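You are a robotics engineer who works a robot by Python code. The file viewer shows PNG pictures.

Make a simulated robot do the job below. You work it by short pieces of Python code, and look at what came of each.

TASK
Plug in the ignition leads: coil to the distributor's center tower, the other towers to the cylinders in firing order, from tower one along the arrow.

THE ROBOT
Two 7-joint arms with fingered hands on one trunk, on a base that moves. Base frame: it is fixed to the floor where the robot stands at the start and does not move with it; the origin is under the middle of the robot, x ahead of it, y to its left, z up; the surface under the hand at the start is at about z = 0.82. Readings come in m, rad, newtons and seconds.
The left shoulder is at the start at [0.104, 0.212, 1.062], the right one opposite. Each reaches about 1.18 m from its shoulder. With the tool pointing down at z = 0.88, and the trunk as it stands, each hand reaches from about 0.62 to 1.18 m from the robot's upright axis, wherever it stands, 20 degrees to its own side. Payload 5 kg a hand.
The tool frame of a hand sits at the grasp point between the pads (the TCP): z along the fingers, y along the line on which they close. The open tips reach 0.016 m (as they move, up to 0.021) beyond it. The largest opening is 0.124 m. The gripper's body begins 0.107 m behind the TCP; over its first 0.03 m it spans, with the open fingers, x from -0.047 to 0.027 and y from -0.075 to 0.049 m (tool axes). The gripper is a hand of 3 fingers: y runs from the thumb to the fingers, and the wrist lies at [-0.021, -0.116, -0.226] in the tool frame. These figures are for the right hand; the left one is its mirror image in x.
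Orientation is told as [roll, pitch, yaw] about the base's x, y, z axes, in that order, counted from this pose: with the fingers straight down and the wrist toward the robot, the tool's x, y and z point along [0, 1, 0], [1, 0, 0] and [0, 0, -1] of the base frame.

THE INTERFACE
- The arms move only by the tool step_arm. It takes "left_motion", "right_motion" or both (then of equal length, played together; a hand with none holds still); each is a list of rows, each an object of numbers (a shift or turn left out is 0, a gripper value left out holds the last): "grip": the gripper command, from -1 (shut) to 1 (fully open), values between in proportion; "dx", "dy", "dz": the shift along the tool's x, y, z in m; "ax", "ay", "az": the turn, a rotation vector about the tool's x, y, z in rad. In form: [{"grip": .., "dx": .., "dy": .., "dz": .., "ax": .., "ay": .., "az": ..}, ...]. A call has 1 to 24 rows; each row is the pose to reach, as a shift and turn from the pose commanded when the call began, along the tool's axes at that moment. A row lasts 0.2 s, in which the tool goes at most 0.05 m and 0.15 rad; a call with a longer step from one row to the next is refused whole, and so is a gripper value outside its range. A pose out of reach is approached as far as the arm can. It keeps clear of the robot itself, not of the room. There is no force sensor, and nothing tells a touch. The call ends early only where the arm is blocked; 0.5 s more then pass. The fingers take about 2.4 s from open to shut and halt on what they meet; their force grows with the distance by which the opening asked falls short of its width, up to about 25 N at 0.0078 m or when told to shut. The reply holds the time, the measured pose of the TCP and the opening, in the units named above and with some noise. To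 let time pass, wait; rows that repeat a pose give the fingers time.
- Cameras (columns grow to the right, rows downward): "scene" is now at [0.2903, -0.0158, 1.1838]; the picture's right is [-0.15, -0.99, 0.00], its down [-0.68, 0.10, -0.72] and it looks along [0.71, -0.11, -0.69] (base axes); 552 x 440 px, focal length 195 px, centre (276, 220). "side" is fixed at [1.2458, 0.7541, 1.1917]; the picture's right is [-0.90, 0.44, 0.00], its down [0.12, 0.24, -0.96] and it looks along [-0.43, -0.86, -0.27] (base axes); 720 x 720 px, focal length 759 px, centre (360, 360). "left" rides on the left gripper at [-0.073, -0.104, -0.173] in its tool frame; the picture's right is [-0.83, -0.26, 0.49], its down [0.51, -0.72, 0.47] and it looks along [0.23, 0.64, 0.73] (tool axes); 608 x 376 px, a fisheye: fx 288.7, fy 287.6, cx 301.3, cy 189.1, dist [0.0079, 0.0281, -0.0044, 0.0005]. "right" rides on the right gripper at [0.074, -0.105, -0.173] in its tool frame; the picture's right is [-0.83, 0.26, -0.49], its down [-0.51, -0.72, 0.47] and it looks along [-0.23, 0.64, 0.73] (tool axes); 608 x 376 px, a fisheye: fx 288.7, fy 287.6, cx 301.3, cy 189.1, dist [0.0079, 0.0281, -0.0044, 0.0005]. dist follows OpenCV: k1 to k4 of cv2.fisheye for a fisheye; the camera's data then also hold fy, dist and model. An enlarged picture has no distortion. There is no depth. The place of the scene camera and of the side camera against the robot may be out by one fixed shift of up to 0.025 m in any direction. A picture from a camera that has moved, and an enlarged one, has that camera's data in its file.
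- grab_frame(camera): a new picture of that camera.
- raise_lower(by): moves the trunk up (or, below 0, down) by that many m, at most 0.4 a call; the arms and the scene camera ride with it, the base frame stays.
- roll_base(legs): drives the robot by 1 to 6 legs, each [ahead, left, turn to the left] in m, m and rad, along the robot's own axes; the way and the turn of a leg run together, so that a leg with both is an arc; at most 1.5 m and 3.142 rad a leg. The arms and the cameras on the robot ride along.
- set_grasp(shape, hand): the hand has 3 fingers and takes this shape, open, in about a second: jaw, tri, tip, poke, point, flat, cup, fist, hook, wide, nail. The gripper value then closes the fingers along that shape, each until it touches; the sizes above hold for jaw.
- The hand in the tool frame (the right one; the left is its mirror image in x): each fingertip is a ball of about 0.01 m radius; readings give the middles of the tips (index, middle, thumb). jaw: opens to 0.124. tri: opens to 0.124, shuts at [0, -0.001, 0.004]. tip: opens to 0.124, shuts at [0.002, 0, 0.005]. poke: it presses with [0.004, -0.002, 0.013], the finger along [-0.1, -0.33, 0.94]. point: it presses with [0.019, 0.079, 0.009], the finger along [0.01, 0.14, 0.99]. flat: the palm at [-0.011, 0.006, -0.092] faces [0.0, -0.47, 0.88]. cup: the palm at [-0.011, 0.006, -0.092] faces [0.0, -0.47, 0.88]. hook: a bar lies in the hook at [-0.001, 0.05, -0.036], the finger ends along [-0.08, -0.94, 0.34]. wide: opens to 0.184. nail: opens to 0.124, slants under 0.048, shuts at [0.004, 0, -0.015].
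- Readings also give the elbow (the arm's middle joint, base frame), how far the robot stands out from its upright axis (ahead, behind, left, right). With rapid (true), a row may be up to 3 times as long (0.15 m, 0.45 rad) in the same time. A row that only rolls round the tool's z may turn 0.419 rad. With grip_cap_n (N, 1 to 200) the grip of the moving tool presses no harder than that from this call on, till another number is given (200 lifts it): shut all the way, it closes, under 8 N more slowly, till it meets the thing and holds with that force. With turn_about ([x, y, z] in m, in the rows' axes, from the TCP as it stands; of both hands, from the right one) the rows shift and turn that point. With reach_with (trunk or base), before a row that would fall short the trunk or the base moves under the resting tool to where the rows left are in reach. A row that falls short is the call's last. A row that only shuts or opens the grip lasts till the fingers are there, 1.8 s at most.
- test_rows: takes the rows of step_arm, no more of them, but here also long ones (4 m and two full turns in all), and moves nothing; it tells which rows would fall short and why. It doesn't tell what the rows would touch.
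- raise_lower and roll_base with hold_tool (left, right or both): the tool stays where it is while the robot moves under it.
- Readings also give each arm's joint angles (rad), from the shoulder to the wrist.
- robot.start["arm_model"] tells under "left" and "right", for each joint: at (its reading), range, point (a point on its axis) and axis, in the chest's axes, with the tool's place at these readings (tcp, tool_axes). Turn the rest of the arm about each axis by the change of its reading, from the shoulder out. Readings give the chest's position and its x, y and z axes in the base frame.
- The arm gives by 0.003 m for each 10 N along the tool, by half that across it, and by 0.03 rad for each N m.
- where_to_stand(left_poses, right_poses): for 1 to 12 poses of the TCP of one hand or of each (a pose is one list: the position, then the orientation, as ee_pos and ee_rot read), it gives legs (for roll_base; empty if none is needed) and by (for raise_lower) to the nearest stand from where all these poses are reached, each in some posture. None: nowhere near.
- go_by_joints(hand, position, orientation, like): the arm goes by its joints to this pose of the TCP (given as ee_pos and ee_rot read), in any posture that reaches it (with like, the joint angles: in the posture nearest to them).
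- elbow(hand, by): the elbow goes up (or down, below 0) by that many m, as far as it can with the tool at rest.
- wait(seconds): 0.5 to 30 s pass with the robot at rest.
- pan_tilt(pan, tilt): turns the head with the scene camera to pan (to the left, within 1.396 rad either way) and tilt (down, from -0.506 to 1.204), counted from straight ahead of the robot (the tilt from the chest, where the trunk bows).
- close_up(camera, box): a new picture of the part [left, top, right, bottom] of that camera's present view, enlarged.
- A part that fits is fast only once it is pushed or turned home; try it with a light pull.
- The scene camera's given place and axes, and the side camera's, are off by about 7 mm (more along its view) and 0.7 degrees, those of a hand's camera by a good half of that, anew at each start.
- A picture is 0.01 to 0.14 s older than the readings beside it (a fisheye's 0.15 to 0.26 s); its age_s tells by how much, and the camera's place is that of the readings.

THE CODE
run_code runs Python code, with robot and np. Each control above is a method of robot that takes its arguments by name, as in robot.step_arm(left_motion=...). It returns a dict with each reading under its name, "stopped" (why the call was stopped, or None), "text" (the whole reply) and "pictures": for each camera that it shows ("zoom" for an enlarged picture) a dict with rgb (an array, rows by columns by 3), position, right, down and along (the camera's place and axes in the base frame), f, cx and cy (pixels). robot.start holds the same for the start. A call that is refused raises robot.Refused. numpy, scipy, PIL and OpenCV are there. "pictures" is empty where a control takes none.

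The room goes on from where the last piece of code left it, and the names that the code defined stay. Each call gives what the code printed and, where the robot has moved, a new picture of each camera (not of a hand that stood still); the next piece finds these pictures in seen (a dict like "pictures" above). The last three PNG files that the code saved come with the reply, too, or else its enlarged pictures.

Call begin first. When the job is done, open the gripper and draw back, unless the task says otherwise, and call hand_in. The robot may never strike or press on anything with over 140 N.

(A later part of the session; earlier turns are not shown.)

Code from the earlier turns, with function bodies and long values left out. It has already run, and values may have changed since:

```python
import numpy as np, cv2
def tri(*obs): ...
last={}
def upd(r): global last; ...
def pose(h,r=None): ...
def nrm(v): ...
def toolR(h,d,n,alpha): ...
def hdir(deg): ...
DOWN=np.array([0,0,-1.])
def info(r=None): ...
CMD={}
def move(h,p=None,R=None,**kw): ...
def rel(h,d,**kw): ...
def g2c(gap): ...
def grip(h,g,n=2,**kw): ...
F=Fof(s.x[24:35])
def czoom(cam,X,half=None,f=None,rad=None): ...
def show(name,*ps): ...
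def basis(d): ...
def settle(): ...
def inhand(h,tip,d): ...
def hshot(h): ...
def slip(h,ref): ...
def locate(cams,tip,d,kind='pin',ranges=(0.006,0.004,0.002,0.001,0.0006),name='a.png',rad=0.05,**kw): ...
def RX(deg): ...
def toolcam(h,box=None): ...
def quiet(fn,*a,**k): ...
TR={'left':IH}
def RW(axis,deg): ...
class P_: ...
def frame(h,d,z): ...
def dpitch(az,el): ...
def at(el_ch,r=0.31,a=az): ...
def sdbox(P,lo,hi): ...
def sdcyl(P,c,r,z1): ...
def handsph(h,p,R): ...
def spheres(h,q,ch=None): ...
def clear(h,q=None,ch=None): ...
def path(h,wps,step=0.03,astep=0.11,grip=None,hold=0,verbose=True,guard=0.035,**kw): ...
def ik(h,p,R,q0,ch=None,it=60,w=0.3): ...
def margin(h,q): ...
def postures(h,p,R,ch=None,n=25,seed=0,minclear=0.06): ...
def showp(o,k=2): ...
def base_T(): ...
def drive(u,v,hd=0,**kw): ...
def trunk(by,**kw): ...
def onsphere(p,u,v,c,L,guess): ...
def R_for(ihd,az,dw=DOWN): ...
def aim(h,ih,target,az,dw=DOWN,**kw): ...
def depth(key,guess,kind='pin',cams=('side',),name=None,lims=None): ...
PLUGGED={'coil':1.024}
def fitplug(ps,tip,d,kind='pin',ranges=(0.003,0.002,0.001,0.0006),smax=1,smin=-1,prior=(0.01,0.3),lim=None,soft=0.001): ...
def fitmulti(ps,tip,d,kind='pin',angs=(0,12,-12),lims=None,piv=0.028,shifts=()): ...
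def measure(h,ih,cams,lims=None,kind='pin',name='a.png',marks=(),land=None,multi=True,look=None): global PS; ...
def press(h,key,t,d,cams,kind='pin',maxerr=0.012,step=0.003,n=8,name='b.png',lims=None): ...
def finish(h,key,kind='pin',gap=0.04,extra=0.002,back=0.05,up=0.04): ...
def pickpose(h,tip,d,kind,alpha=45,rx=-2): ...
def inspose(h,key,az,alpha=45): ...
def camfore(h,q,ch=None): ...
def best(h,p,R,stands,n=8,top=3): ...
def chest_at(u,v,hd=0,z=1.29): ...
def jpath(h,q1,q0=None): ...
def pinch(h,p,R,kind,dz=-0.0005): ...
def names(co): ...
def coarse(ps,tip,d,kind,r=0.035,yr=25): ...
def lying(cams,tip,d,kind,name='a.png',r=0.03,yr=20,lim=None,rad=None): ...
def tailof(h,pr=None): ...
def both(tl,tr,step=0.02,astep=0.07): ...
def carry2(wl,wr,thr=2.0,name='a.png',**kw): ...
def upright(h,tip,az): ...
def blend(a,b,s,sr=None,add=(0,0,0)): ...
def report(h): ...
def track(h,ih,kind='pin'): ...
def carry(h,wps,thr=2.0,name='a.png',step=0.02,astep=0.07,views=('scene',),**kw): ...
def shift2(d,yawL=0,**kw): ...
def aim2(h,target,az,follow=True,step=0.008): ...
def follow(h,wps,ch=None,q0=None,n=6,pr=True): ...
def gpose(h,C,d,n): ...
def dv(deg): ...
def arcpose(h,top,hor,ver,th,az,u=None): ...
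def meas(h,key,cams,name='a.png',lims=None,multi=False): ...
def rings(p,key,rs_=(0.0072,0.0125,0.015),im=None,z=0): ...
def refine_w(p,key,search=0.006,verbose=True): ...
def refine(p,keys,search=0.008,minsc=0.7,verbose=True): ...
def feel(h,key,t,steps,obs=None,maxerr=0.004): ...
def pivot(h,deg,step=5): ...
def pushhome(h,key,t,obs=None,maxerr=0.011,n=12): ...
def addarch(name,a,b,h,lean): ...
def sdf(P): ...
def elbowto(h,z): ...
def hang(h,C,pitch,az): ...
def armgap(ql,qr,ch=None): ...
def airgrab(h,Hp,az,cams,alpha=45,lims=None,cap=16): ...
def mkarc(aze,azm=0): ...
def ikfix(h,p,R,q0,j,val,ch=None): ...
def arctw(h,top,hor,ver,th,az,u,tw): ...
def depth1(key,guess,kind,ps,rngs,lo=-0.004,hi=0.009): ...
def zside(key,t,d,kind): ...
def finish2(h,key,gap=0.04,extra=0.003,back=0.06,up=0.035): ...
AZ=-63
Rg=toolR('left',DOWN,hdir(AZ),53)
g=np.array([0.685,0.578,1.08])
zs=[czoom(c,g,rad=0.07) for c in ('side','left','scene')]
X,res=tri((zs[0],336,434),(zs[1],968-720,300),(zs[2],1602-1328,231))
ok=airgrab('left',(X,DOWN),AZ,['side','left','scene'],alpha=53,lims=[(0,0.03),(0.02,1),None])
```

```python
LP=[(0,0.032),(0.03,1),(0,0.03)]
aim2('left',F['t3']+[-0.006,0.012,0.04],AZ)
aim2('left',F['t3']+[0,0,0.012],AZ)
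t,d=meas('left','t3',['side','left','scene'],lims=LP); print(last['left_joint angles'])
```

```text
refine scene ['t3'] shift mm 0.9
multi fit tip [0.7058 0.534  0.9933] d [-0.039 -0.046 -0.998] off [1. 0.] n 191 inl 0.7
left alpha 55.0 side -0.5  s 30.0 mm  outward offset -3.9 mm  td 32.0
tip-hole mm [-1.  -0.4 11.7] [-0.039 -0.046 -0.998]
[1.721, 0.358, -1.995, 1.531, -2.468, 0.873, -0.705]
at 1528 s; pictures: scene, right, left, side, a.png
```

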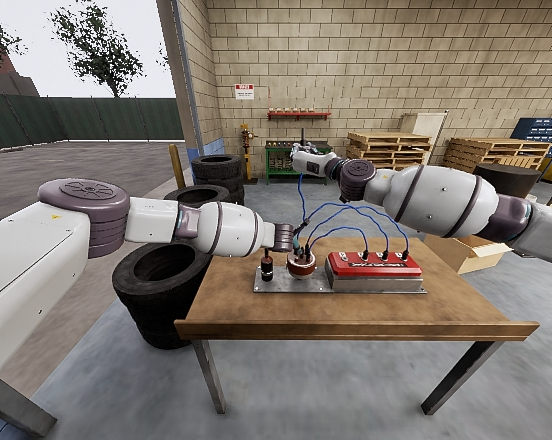

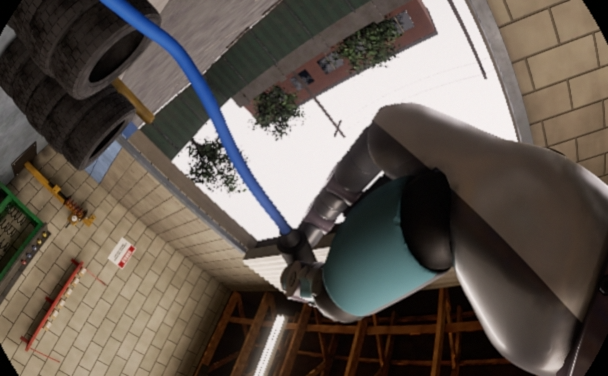

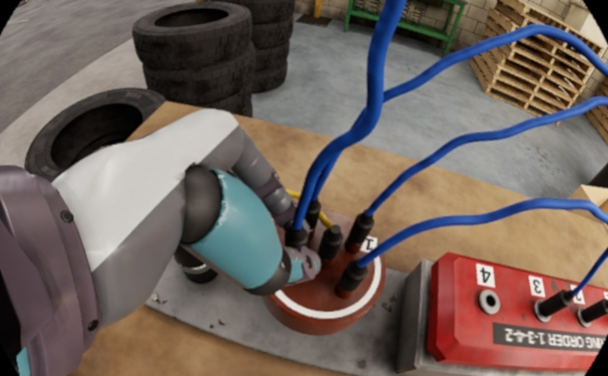

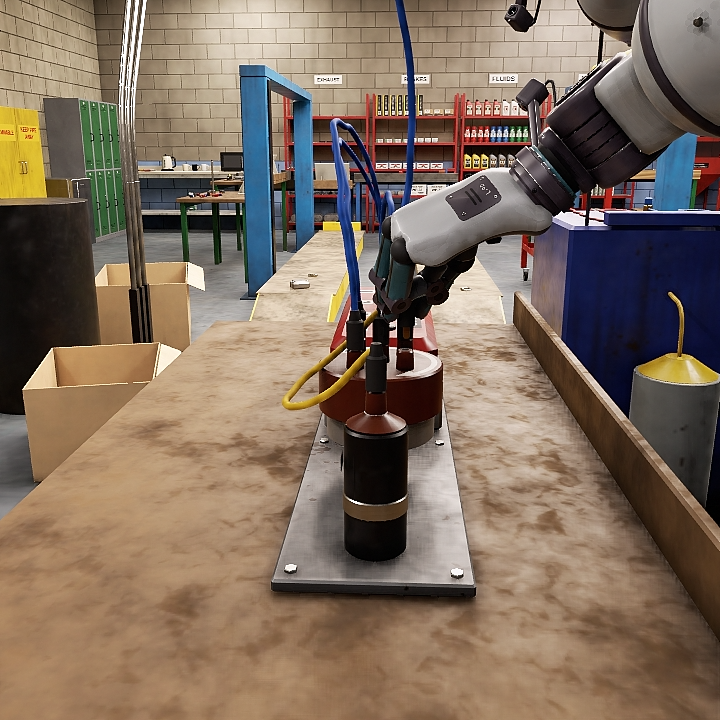

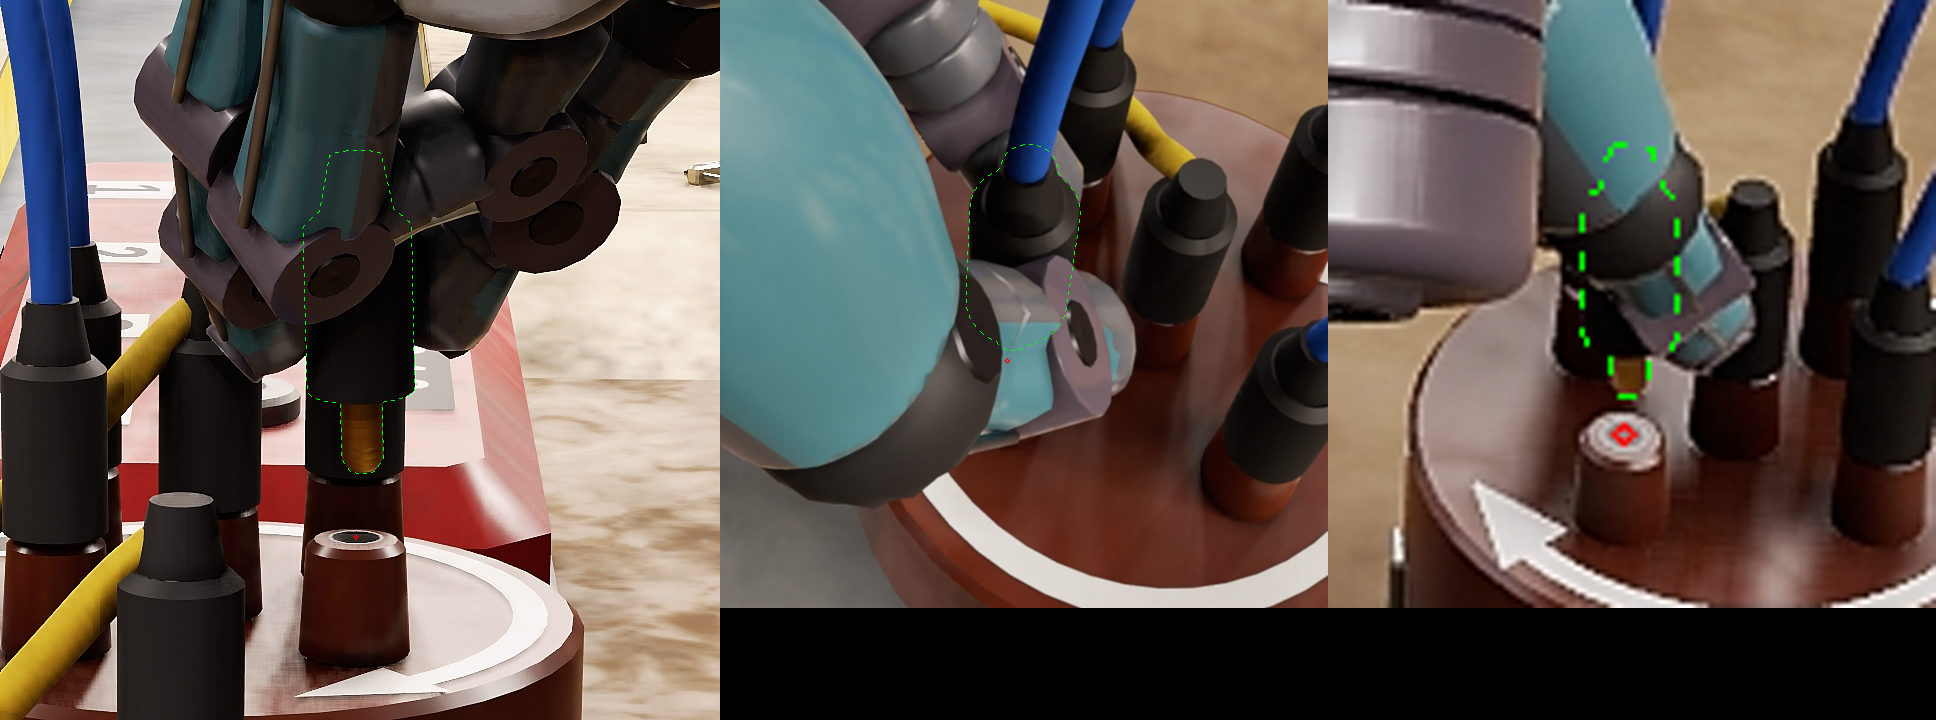

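```python
TR['left']=inhand('left',t,nrm([-0.025,-0.025,-1]))
aim2('left',F['t3']+[0,0,0.003],AZ)
t,d=meas('left','t3',['side','left','scene'],lims=LP)
```

```text
refine: none
multi fit tip [0.707  0.5355 0.9849] d [-0.012  0.056 -0.998] off [ 0.5 -0.6] n 163 inl 0.6
left alpha 51.2 side 1.7  s 30.0 mm  outward offset -2.7 mm  td 32.0
tip-hole mm [0.2 1.1 3.2] [-0.012  0.056 -0.998]
at 1529 s; pictures: scene, right, left, side, a.png
```

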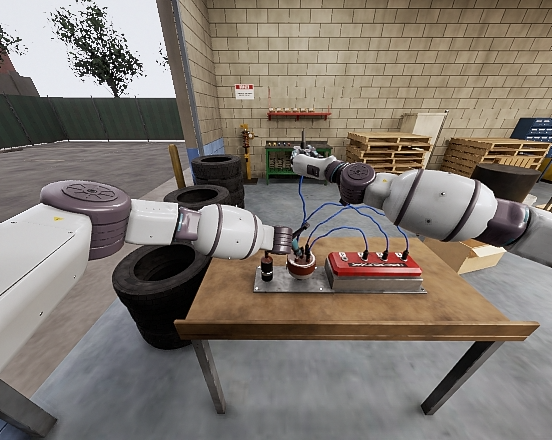

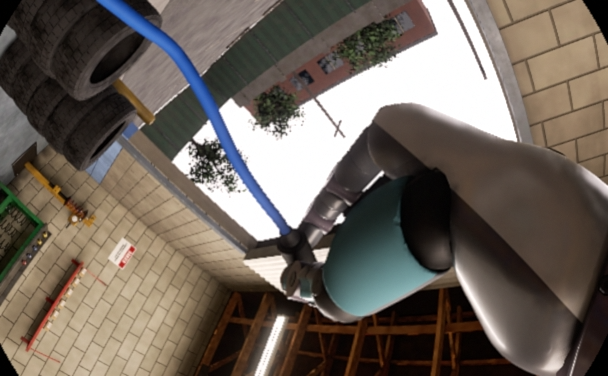

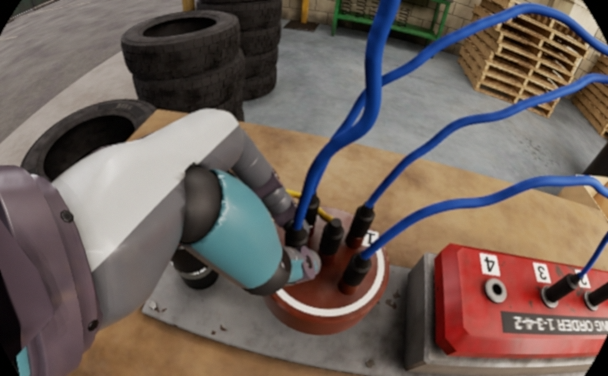

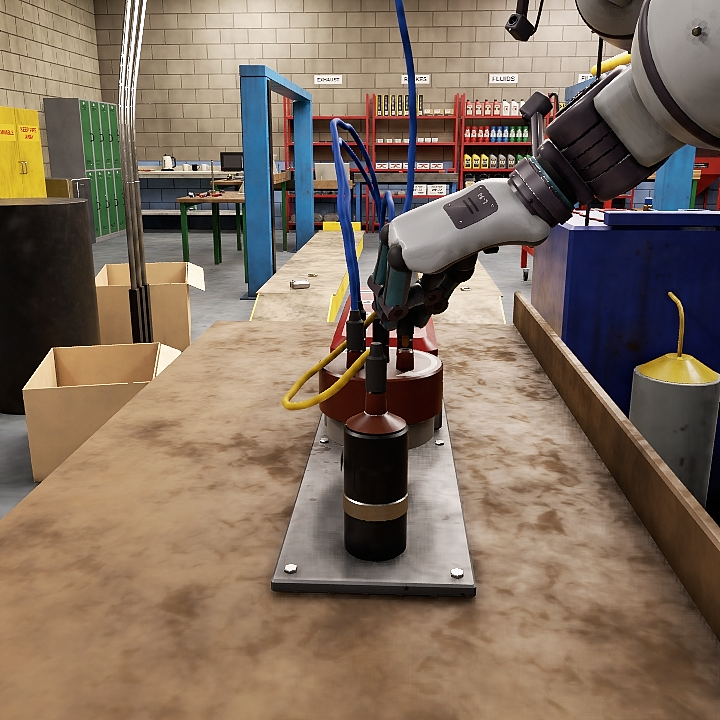

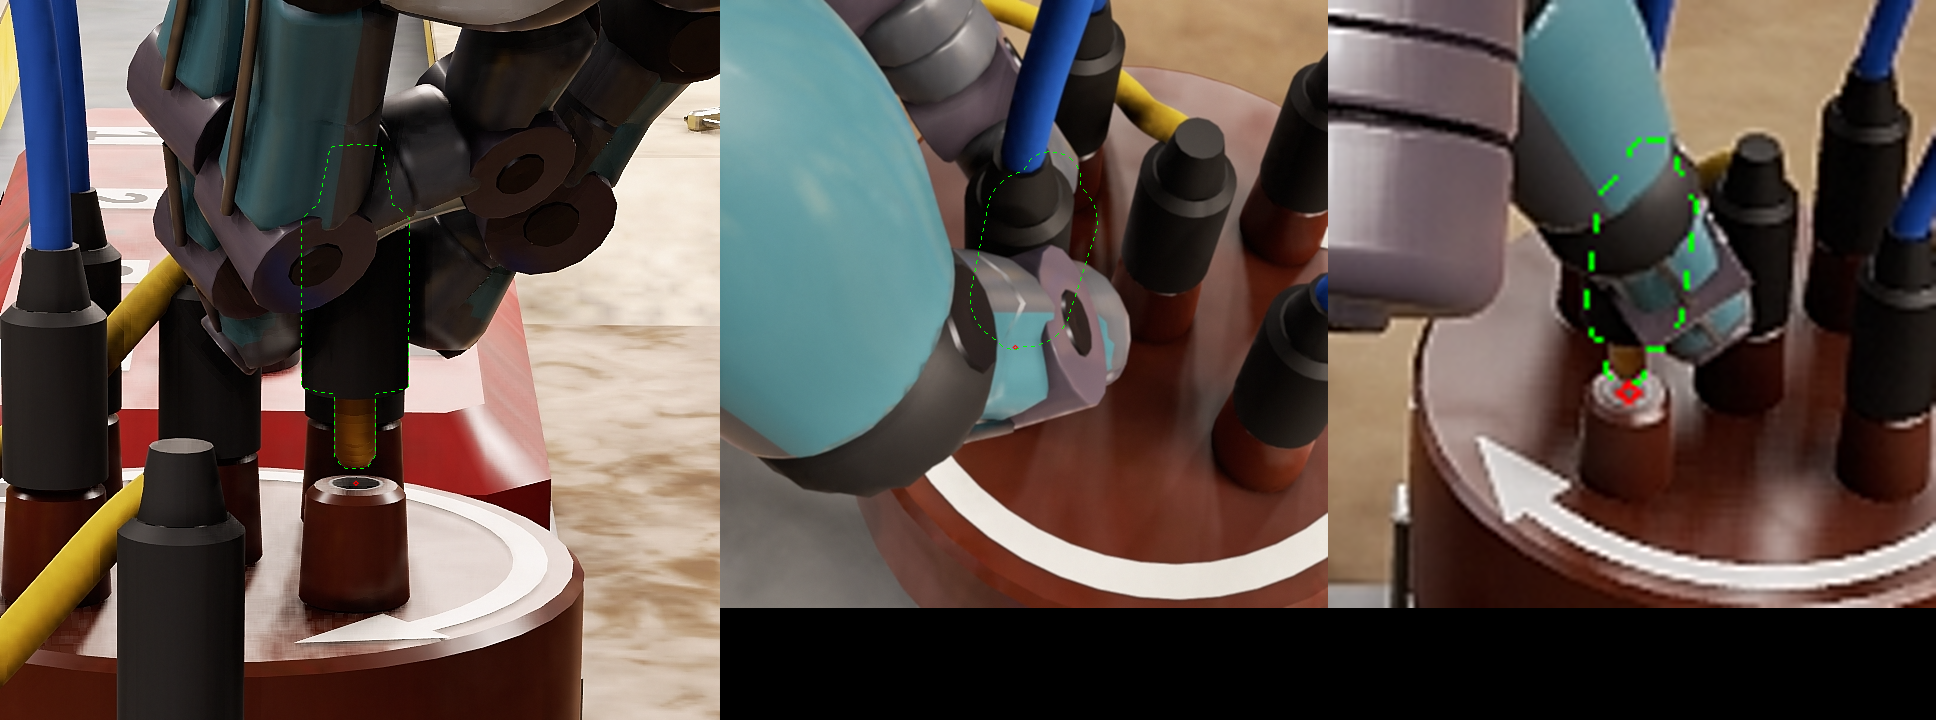

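```python
ZLIM=(0.010,0.03)
t=feel('left','t3',t,[[0,-0.0004,-0.002],[0,0,-0.002],[0,0,-0.002],[0,0,-0.002]],obs='scene')
```

```text
[ 0.  -0.4 -2. ] tip [-0.3  1.1] du -0.003 err [-1.6  0.1 -3.4]
[ 0.  0. -2.] tip [-0.3 -0.1] du -0.005 err [-2.8 -0.3 -1.1]
[ 0.  0. -2.] tip [-0.9 -2. ] du -0.004 err [-2.5  1.  -1.6]
[ 0.  0. -2.] tip [-0.2 -3.8] du 0.003 err [-1.5  1.1 -0.3]
at 1534 s; pictures: scene, left, side, a.png
```

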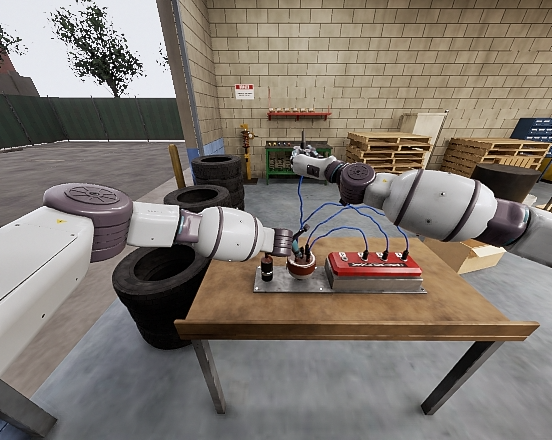

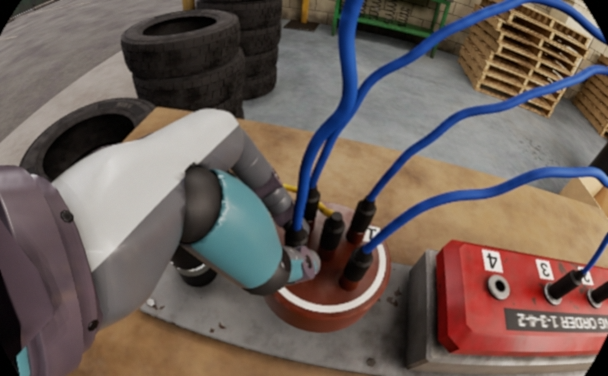

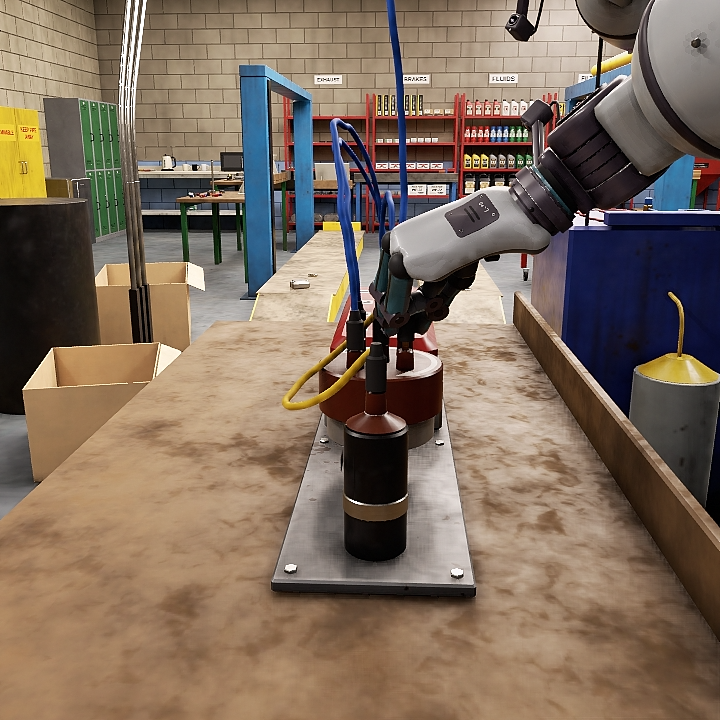

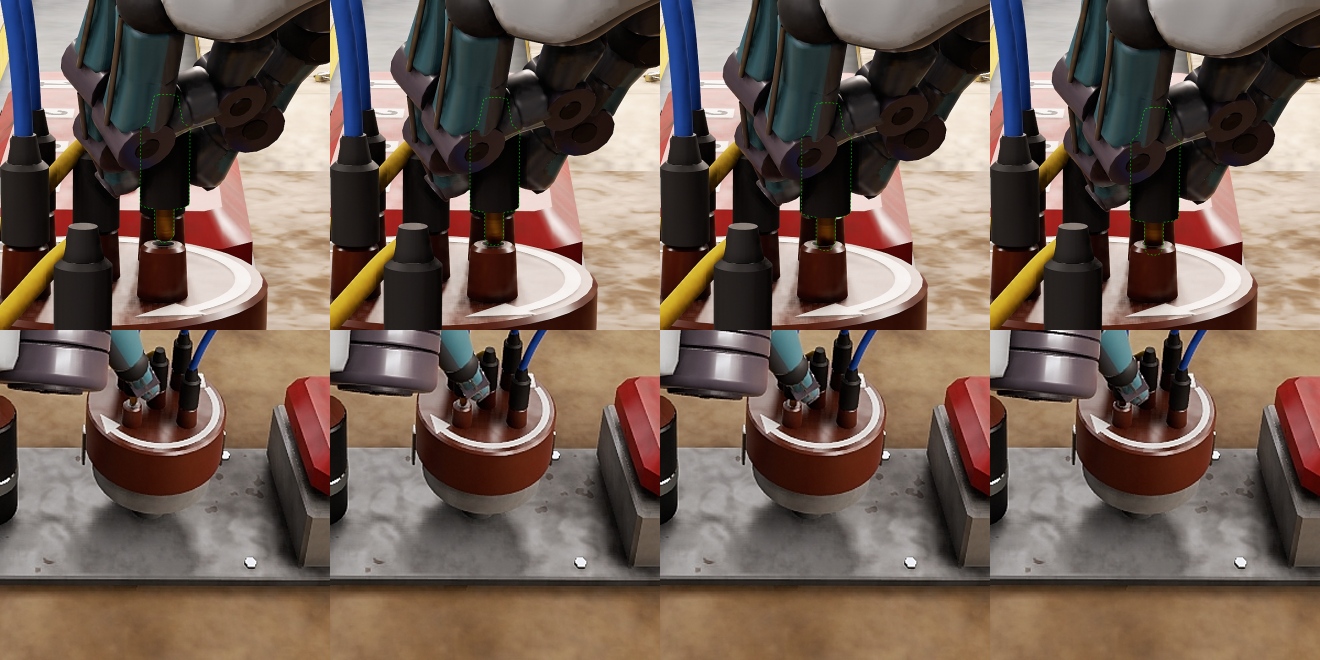

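```python
rel('right',[0,0,-0.016],step=0.006); settle()
t=pushhome('left','t3',t,obs='scene',n=7)
```

```text
right at [0.7457 0.5295 1.4144] err mm [-0.2 -2.3 -0.6] gap 0.0145 q [1.54, 0.82, -1.39, 1.78, -0.64, -0.33, 0.26] {'arm': (0.261, 'fore', 'arch2'), 'hand': (0.166, 'cam', 'arch2')}
tip [-0.2 -5.5] du 0.004 err [-0.9 -0.6 -1.1] [[-3, 15, 6], [-1, -17, 2]]
tip [-0.  -8.2] du 0.005 err [-1.1  0.8  0.7] [[-3, 15, 6], [-1, -17, 2]]
tip [ 0.  -9.4] du 0.018 err [-1.5  1.3  1.7] [[-3, 15, 6], [-1, -17, 2]]
tip [  0.4 -15.4] du 0.026 err [-1.9  1.7  3.7] [[-3, 15, 6], [-1, -17, 2]]
at 1540 s; pictures: scene, right, left, side, a.png, b.png
```

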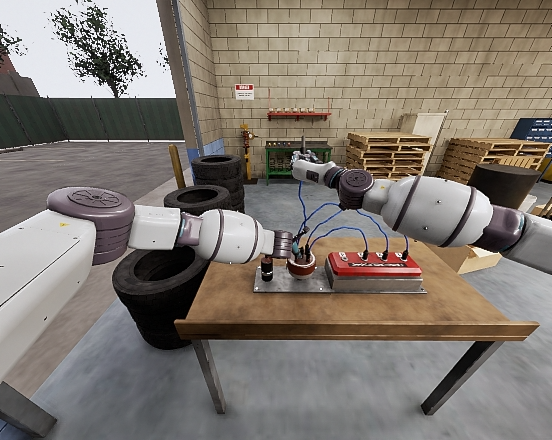

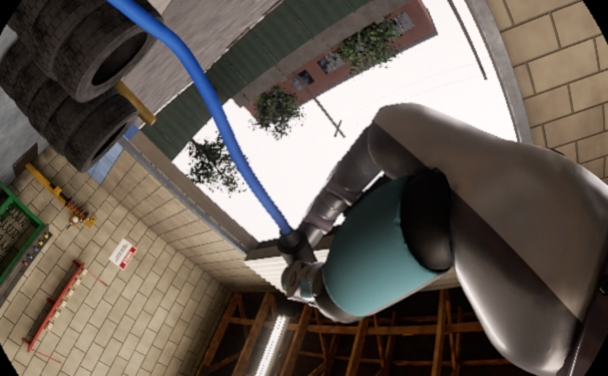

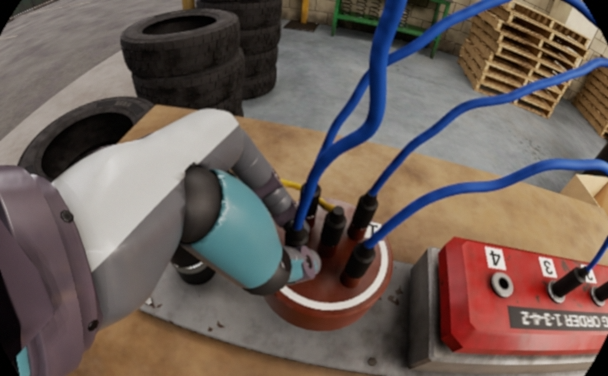

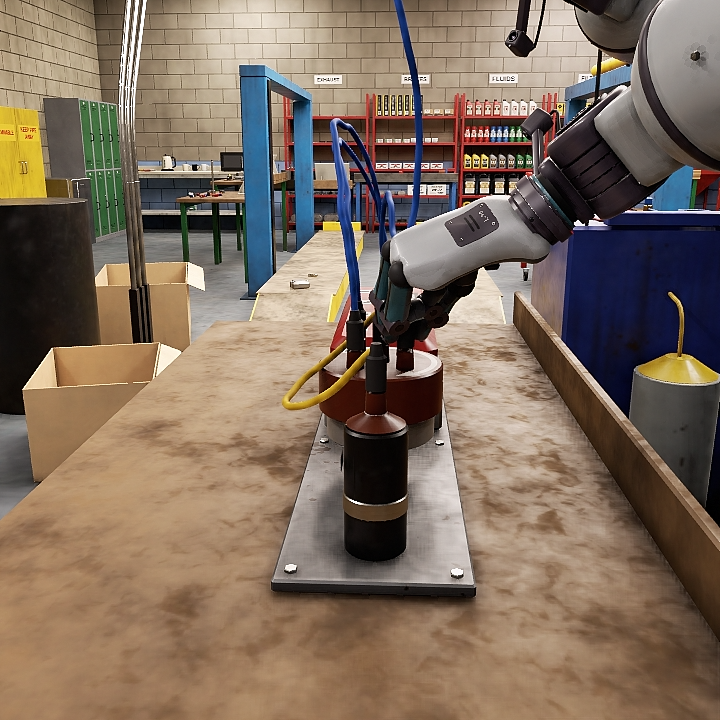

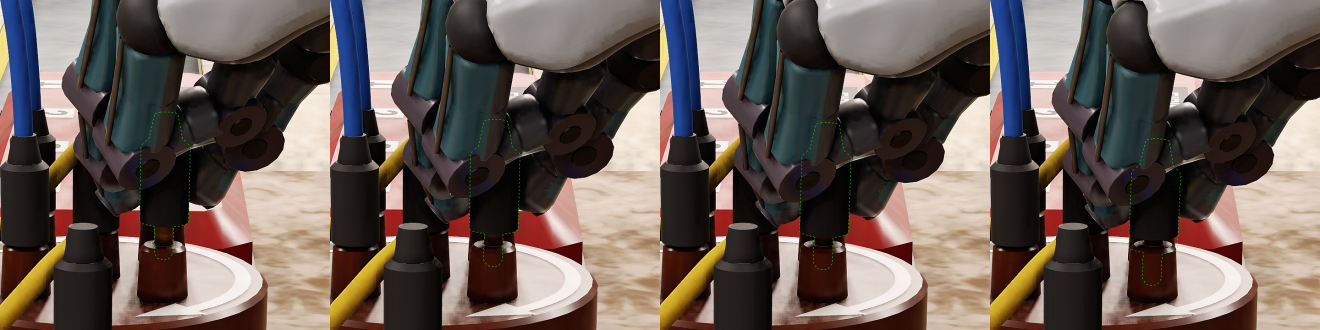

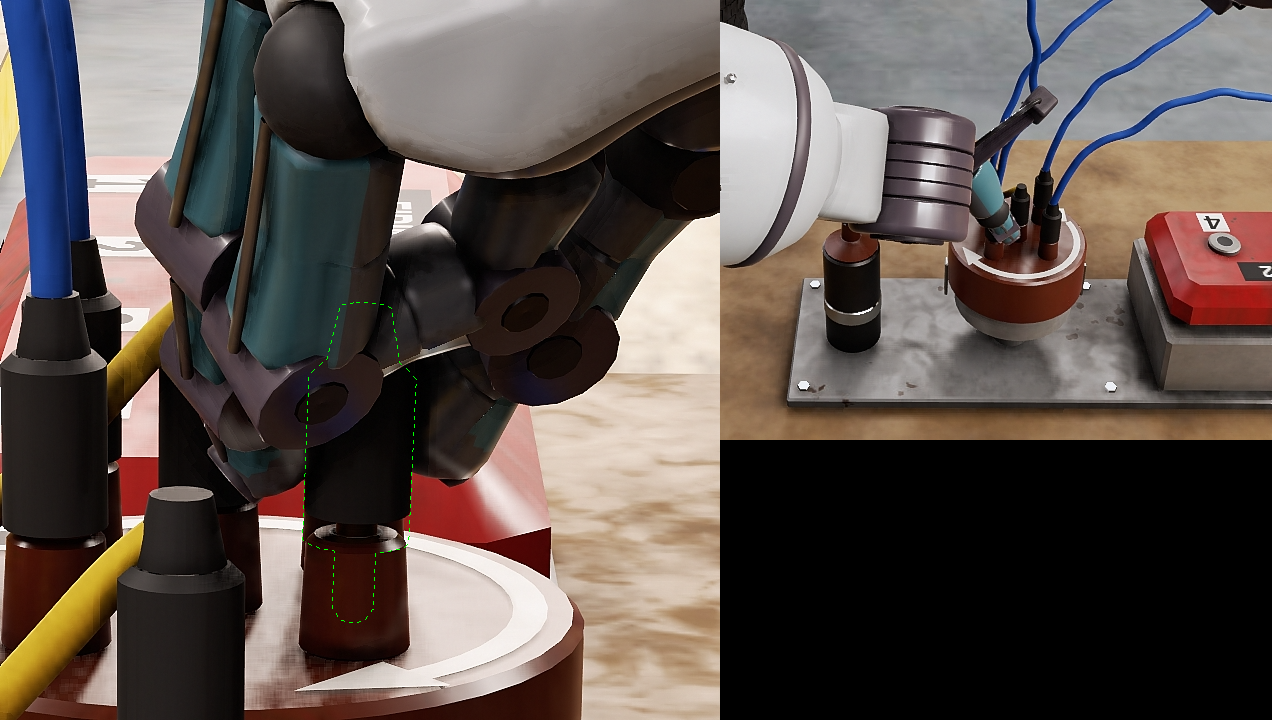

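```python
ims=[]
for i in range(3):
    rel('left',[0,0,-0.002],step=0.004,verbose=False); settle(); e=pose('left')[0]-CMD['left'][0]; print((e*1000).round(1))
    ims.append(czoom('side',F['t3']+[0.02,0,0.01],rad=0.04))
    if e[2]>0.007: break
show('a.png',*ims)
```

```text
[-1.8  0.5  2.4]
[-2.4  0.2  3.7]
[-2.4 -0.8  4.5]
scaled 0.9212962962962963
at 1543 s; pictures: scene, left, side, a.png
```

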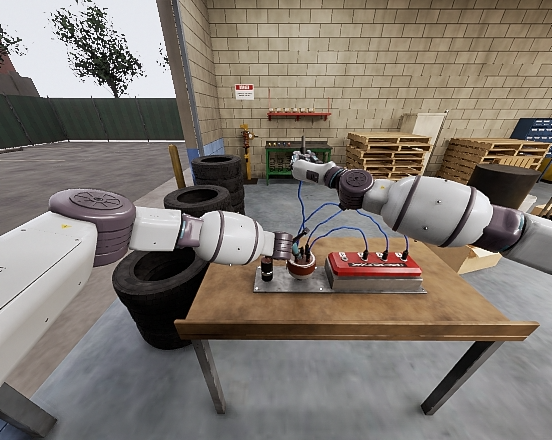

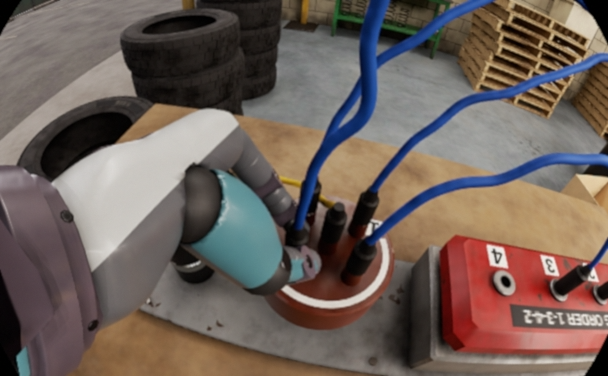

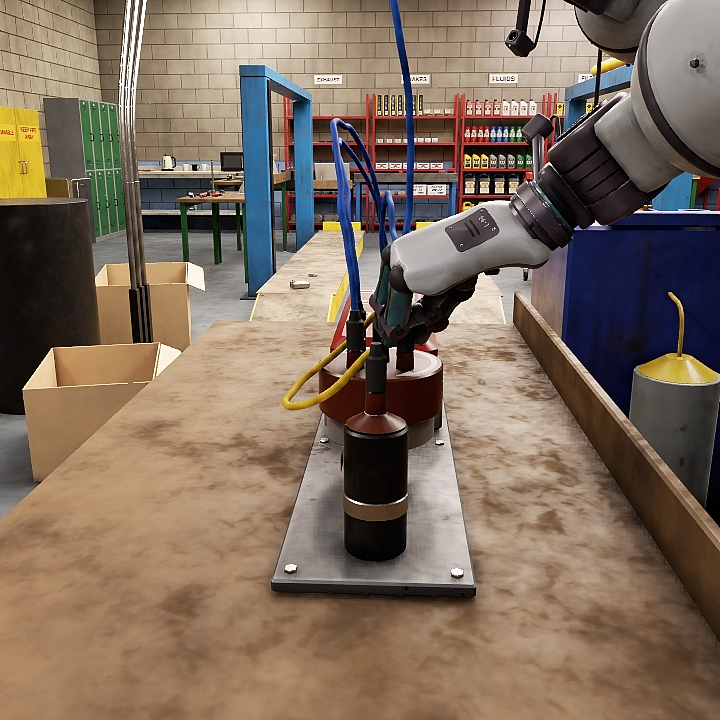

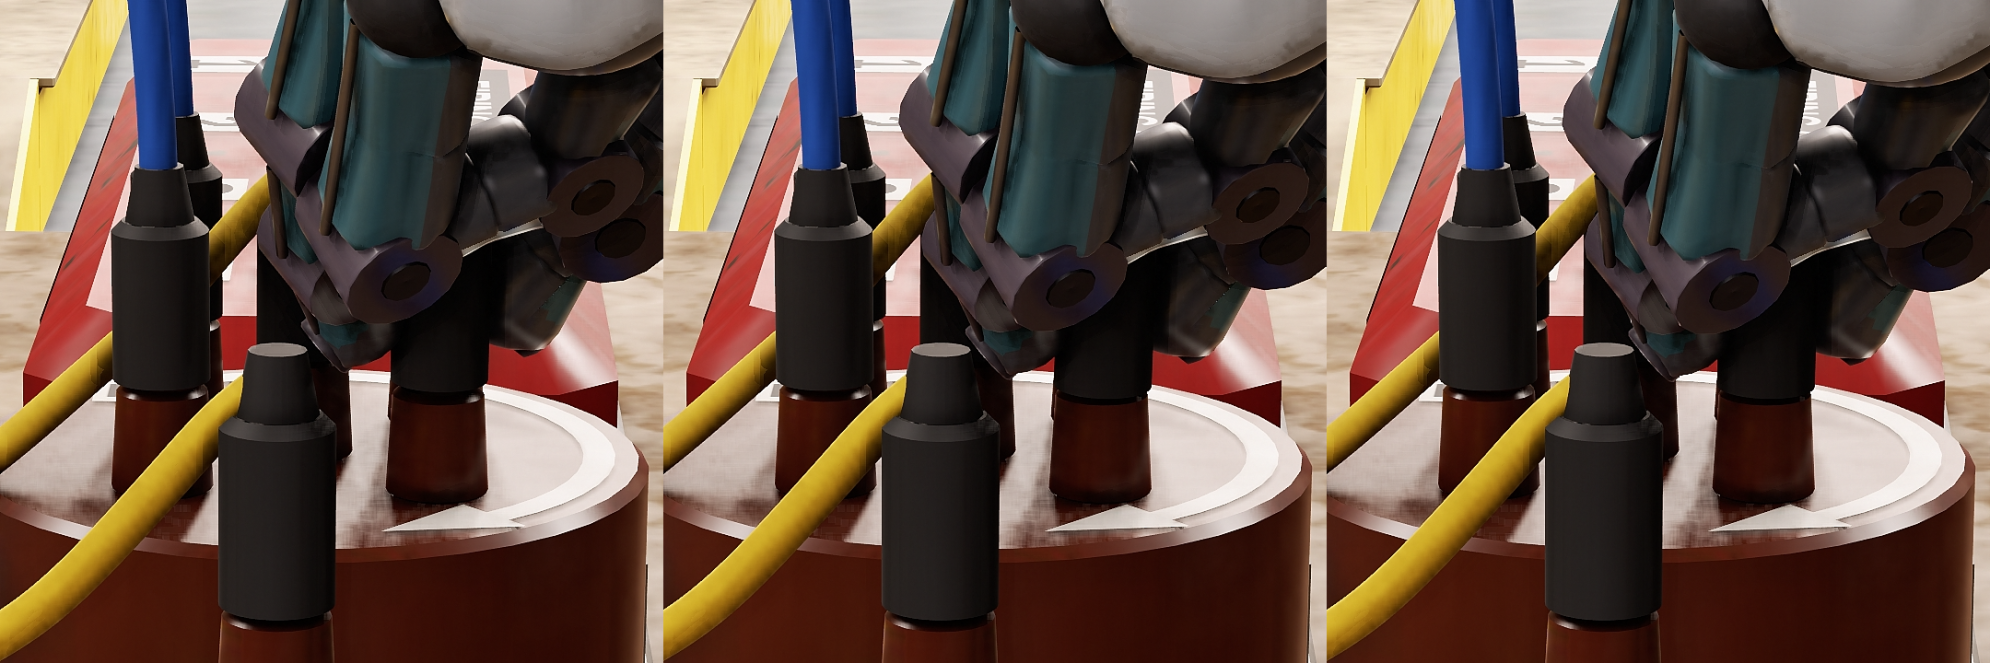

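```python
rel('left',[0,0,0.0085],step=0.004,verbose=False); settle(); print(((pose('left')[0]-CMD['left'][0])*1000).round(1))
a=czoom('side',F['t3']+[0.02,0,0.01],rad=0.04)
rel('left',[0,0,-0.002],verbose=False); grip('left',g2c(0.030),grip_cap_n=12)
zz=hdir(AZ); rel('left',-zz*0.04+[0,0,0.035],step=0.012,verbose=False); rel('left',-zz*0.04+[0,0,0.06]); settle()
PLUGGED['t3']=PLUGGED['t4']; TW=[]
dep,im=depth('t3',0.014,'pin'); print(dep); show('a.png',a,im)
```

```text
[-1.5 -0.9 -2.3]
gap 0.0321 tips [[-0.0013, 0.0249, 0.0052], [0.0124, -0.0053, -0.0583], [-0.0004, -0.0263, 0.0026]] None
left at [0.6698 0.6058 1.0906] err mm [-3.  -0.9 -1.6] gap 0.032 q [1.84, 0.54, -2.01, 1.75, -2.44, 0.88, -0.77] {'arm': (0.304, 'fore', 'p_coil'), 'hand': (0.088, 'hand', 'p_coil')}
0.015782158907873378
at 1549 s; pictures: scene, left, side, a.png
```

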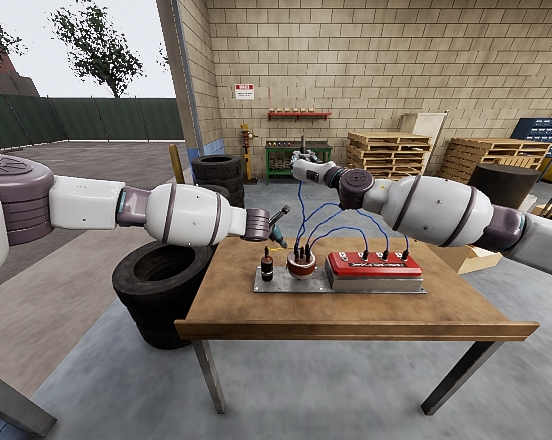

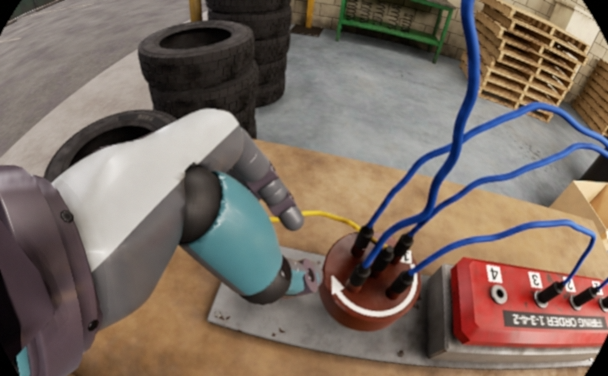

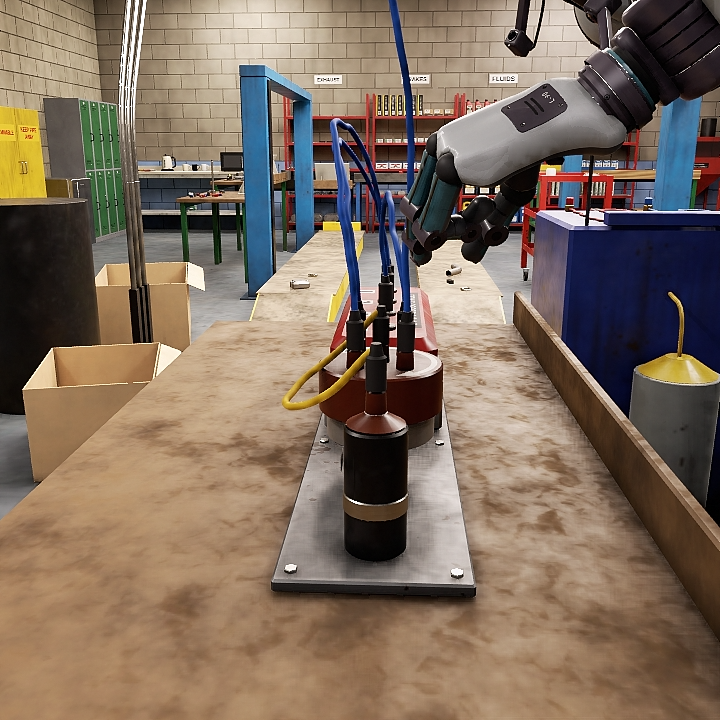

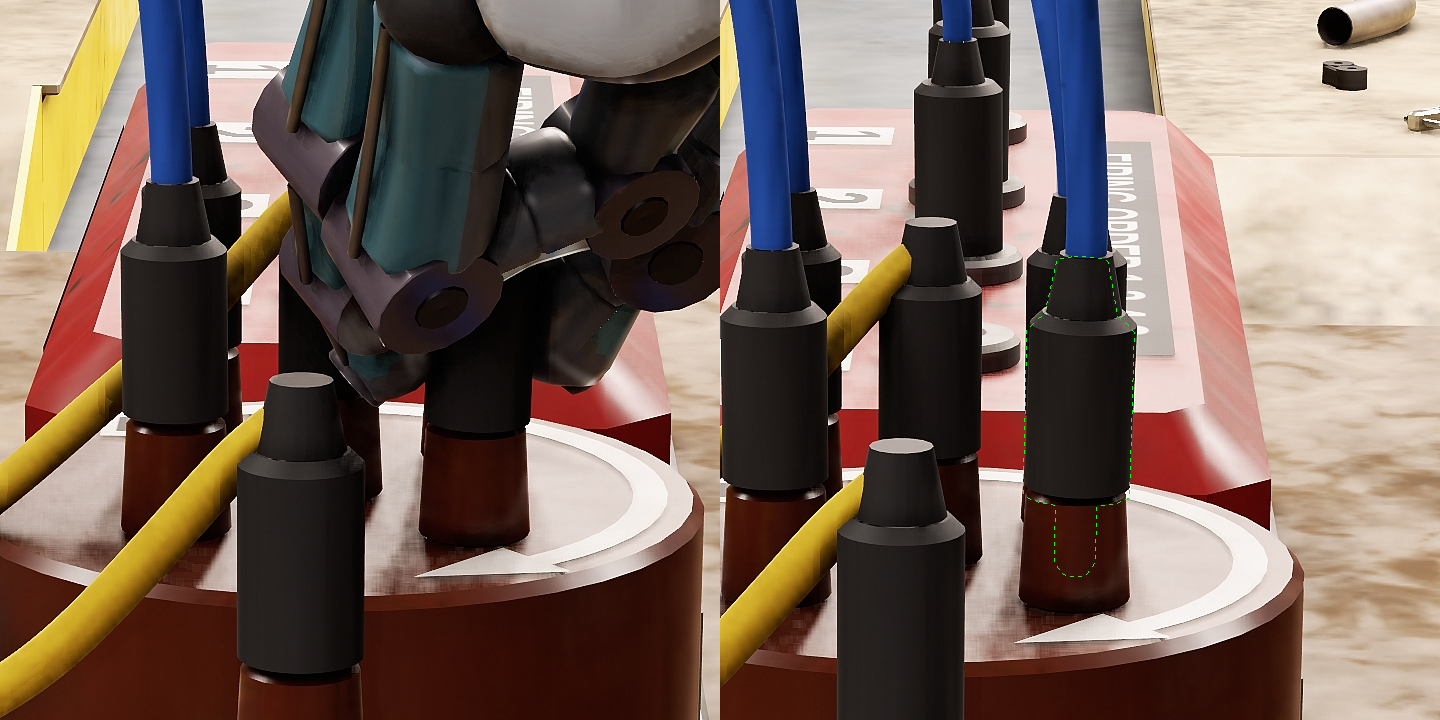

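```python
Ro=toolR('left',DOWN,hdir(-90),40)
path('left',[(np.array([0.62,0.68,1.14]),CMD['left'][1]),(np.array([0.57,0.72,1.16]),Ro)],step=0.03)
top=F['t3']+[0,0,0.04]; print(tailof('right')-top)
ARC=[(0.045,0.345,15,0,0.71),(0.10,0.33,35,0,0.70),(0.145,0.305,52,0,0.695),(0.185,0.275,70,0,0.69),(0.21,0.235,88,0,0.685),(0.225,0.195,105,0,0.68),(0.232,0.155,122,0,0.675),(0.232,0.12,140,2,0.675),(0.228,0.085,160,4,0.675),(0.225,0.06,180,5,0.68)]
wps=[arcpose('right',top,*a) for a in ARC]
for v in (0.612,0.76):
    ch=chest_at(-0.13,v,0,1.372); q1,e=ik('right',*CMD['right'],np.array(last['right_joint angles']),ch); print(v,q1.round(2))
    follow('right',wps+[upright('right',F['w4']-[0,0,0.041],5)],ch=ch,q0=q1,n=10)
```

```text
left at [0.5677 0.72   1.158 ] err mm [-2.3  0.  -2. ] gap 0.032 q [2.1, 0.92, -2.29, 1.93, -2.15, 0.12, -1.32] {'arm': (0.353, 'fore', 'lip'), 'hand': (0.191, 'hand', 'p_coil')}
[ 0.033  -0.0023  0.3656]
0.612 [ 1.6   0.81 -1.4   1.77 -0.62 -0.32  0.25]
   [0.7  0.48 1.4 ] [ 1.07  0.71 -0.93  1.74 -1.77 -0.52  0.94] e 0.0000 elb [0.2  0.11 1.15] [0.192, 0.089]
   [0.69 0.42 1.38] [ 0.96  0.68 -0.84  1.74 -1.7  -0.75  1.05] e 0.0000 elb [0.18 0.12 1.11] [0.191, 0.082]
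   [0.69 0.37 1.34] [ 0.87  0.64 -0.76  1.73 -1.64 -0.92  1.16] e 0.0000 elb [0.16 0.14 1.08] [0.166, 0.08]
   [0.68 0.32 1.31] [ 0.79  0.57 -0.67  1.73 -1.55 -1.06  1.27] e 0.0000 elb [0.15 0.16 1.05] [0.146, 0.083]
   [0.68 0.29 1.26] [ 0.72  0.49 -0.59  1.72 -1.45 -1.18  1.37] e 0.0000 elb [0.14 0.19 1.02] [0.13, 0.088]
   [0.67 0.28 1.21] [ 0.67  0.4  -0.51  1.73 -1.34 -1.27  1.46] e 0.0000 elb [0.13 0.23 0.99] [0.122, 0.097]
   [0.67 0.28 1.16] [ 0.63  0.32 -0.43  1.74 -1.21 -1.34  1.54] e 0.0000 elb [0.12 0.27 0.97] [0.12, 0.102]
   [0.67 0.28 1.12] [ 0.6   0.23 -0.33  1.77 -1.03 -1.38  1.59] e 0.0000 elb [0.11 0.3  0.96] [0.126, 0.09]
   [0.67 0.3  1.08] [ 0.58  0.14 -0.21  1.8  -0.8  -1.4   1.62] e 0.0000 elb [0.11 0.34 0.95] [0.134, 0.071]
   [0.67 0.31 1.05] [ 0.58  0.06 -0.07  1.81 -0.56 -1.43  1.66] e 0.0000 elb [0.11 0.37 0.95] [0.141, 0.062]
   [0.73 0.31 0.98] [ 0.61  0.06 -0.08  1.58 -0.59 -1.26  1.78] e 0.0000 elb [0.12 0.37 0.95] [0.086, 0.017]
0.76 [ 1.32  0.96 -1.01  1.73 -0.87 -0.02  0.42]
   [0.7  0.48 1.4 ] [ 0.7   0.29  0.02  1.69 -0.91  0.48 -0.23] e 0.0000 elb [0.15 0.41 0.99] [0.168, 0.089]
   [0.69 0.42 1.38] [ 0.66  0.12  0.19  1.69 -0.78  0.46 -0.24] e 0.0000 elb [0.14 0.48 0.97] [0.142, 0.082]
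   [0.69 0.37 1.34] [ 0.66 -0.02  0.33  1.68 -0.67  0.43 -0.23] e 0.0000 elb [0.14 0.54 0.96] [0.125, 0.08]
   [0.68 0.32 1.31] [ 0.68 -0.15  0.46  1.68 -0.58  0.36 -0.2 ] e 0.0000 elb [0.15 0.61 0.97] [0.118, 0.083]
   [0.68 0.29 1.26] [ 0.73 -0.3   0.6   1.69 -0.49  0.27 -0.18] e 0.0000 elb [0.16 0.67 0.99] [0.118, 0.088]
   [0.67 0.28 1.21] [ 0.79 -0.4   0.73  1.71 -0.31  0.16 -0.27] e 0.0091 elb [0.17 0.71 1.02] [0.125, 0.096]
   [0.67 0.28 1.16] [ 0.85 -0.4   0.84  1.74  1.    0.07 -1.49] e 0.0699 elb [0.19 0.71 1.03] [0.139, 0.112]
   [0.67 0.28 1.12] [ 0.75 -0.4   0.64  1.75 -1.12 -0.45  0.95] e 0.0001 elb [0.16 0.72 1.01] [0.135, 0.09]
   [0.67 0.3  1.08] [ 0.78 -0.4   0.68  1.78 -0.81 -0.72  0.85] e 0.0002 elb [0.17 0.71 1.02] [0.147, 0.071]
   [0.67 0.31 1.05] [ 0.86 -0.4   0.77  1.77 -0.62 -0.97  0.85] e 0.0000 elb [0.19 0.71 1.04] [0.16, 0.062]
   [0.73 0.31 0.98] [ 0.87 -0.35  0.81  1.53 -0.67 -0.79  0.97] e 0.0000 elb [0.2  0.69 1.04] [0.105, 0.017]
at 1552 s; pictures: scene, left, side
```

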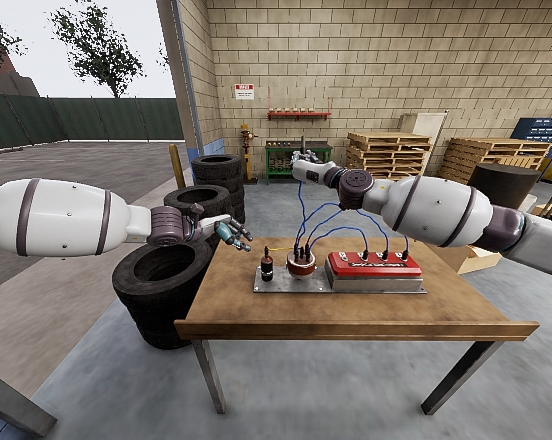

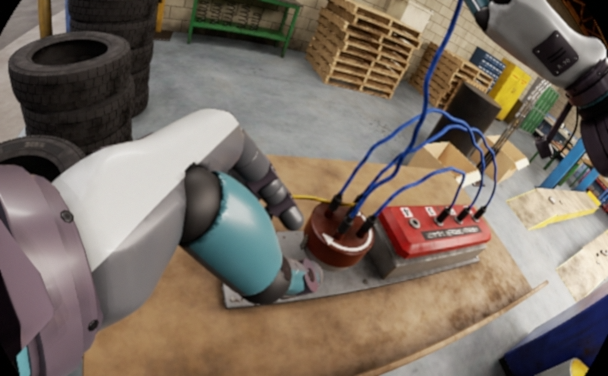

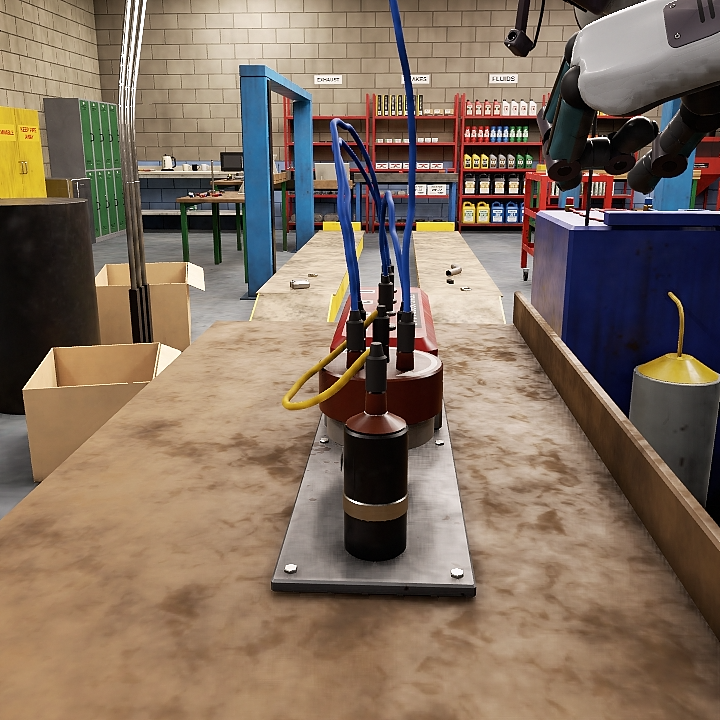

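```python
ok=carry('right',wps[:5],views=('side',),name='b.png')
if ok: ok=carry('right',wps[5:],views=('side',))
info()
```

```text
[0.705 0.481 1.396] tail [-0.7 -0.5] alpha 42 td 34.7 [0.192, 0.089] q [1.0, 0.7, -0.9, 1.7, -1.8, -0.5, 0.9]
[0.695 0.417 1.376] tail [-0.9 -0.9] alpha 42 td 36.3 [0.191, 0.081] q [0.9, 0.7, -0.8, 1.7, -1.7, -0.8, 1.1]
[0.69  0.366 1.345] tail [-0.8 -0.5] alpha 42 td 34.7 [0.168, 0.08] q [0.8, 0.7, -0.8, 1.7, -1.6, -0.9, 1.2]
[0.685 0.321 1.307] tail [-1.2 -0.3] alpha 42 td 36.0 [0.15, 0.084] q [0.7, 0.6, -0.7, 1.7, -1.5, -1.1, 1.3]
[0.68  0.294 1.257] tail [-1.1 -0.1] alpha 42 td 35.4 [0.133, 0.089] q [0.7, 0.5, -0.6, 1.7, -1.4, -1.2, 1.4]
[0.675 0.28  1.209] tail [0. 0.] alpha 42 td 35.4 [0.126, 0.097] q [0.6, 0.4, -0.5, 1.7, -1.3, -1.3, 1.5]
[0.67  0.277 1.16 ] tail [0.1 0.2] alpha 42 td 35.4 [0.123, 0.103] q [0.6, 0.3, -0.4, 1.7, -1.2, -1.4, 1.6]
[0.67  0.283 1.119] tail [-0.2  0.5] alpha 41 td 34.9 [0.128, 0.091] q [0.6, 0.3, -0.3, 1.8, -1.0, -1.4, 1.6]
[0.67  0.296 1.078] tail [-0.3  0.6] alpha 41 td 34.8 [0.139, 0.073] q [0.5, 0.2, -0.3, 1.8, -0.8, -1.5, 1.7]
[0.675 0.309 1.052] tail [-0.5  0.6] alpha 41 td 33.8 [0.145, 0.063] q [0.5, 0.2, -0.2, 1.8, -0.5, -1.5, 1.8]
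left p [0.5681 0.7203 1.1596] z [ 0.001 -0.764 -0.646] x [-0.001  0.646 -0.764] gap 0.032 tip elbow [0.171 1.191 1.479] 
   q [2.103, 0.922, -2.297, 1.929, -2.149, 0.119, -1.319] tips [[-0.0013, 0.0249, 0.0052], [0.0126, -0.0051, -0.0569], [-0.0004, -0.0263, 0.0026]]
right p [0.6742 0.307  1.0518] z [ 0.732  0.065 -0.678] x [0.673 0.091 0.734] gap 0.0149 tip elbow [0.114 0.312 0.96 ] 
   q [0.545, 0.202, -0.175, 1.813, -0.475, -1.485, 1.796] tips [[0.002, 0.0177, 0.0053], [-0.0113, -0.0039, -0.0715], [0.0009, -0.0161, 0.0041]]
base [-0.1201  0.6117] 0.013 chest [-0.1354  0.6083  1.379 ] trunk [-0.561, 0.002] stopped None t 1571.8
at 1572 s; pictures: scene, right, side, b.png, a.png
```

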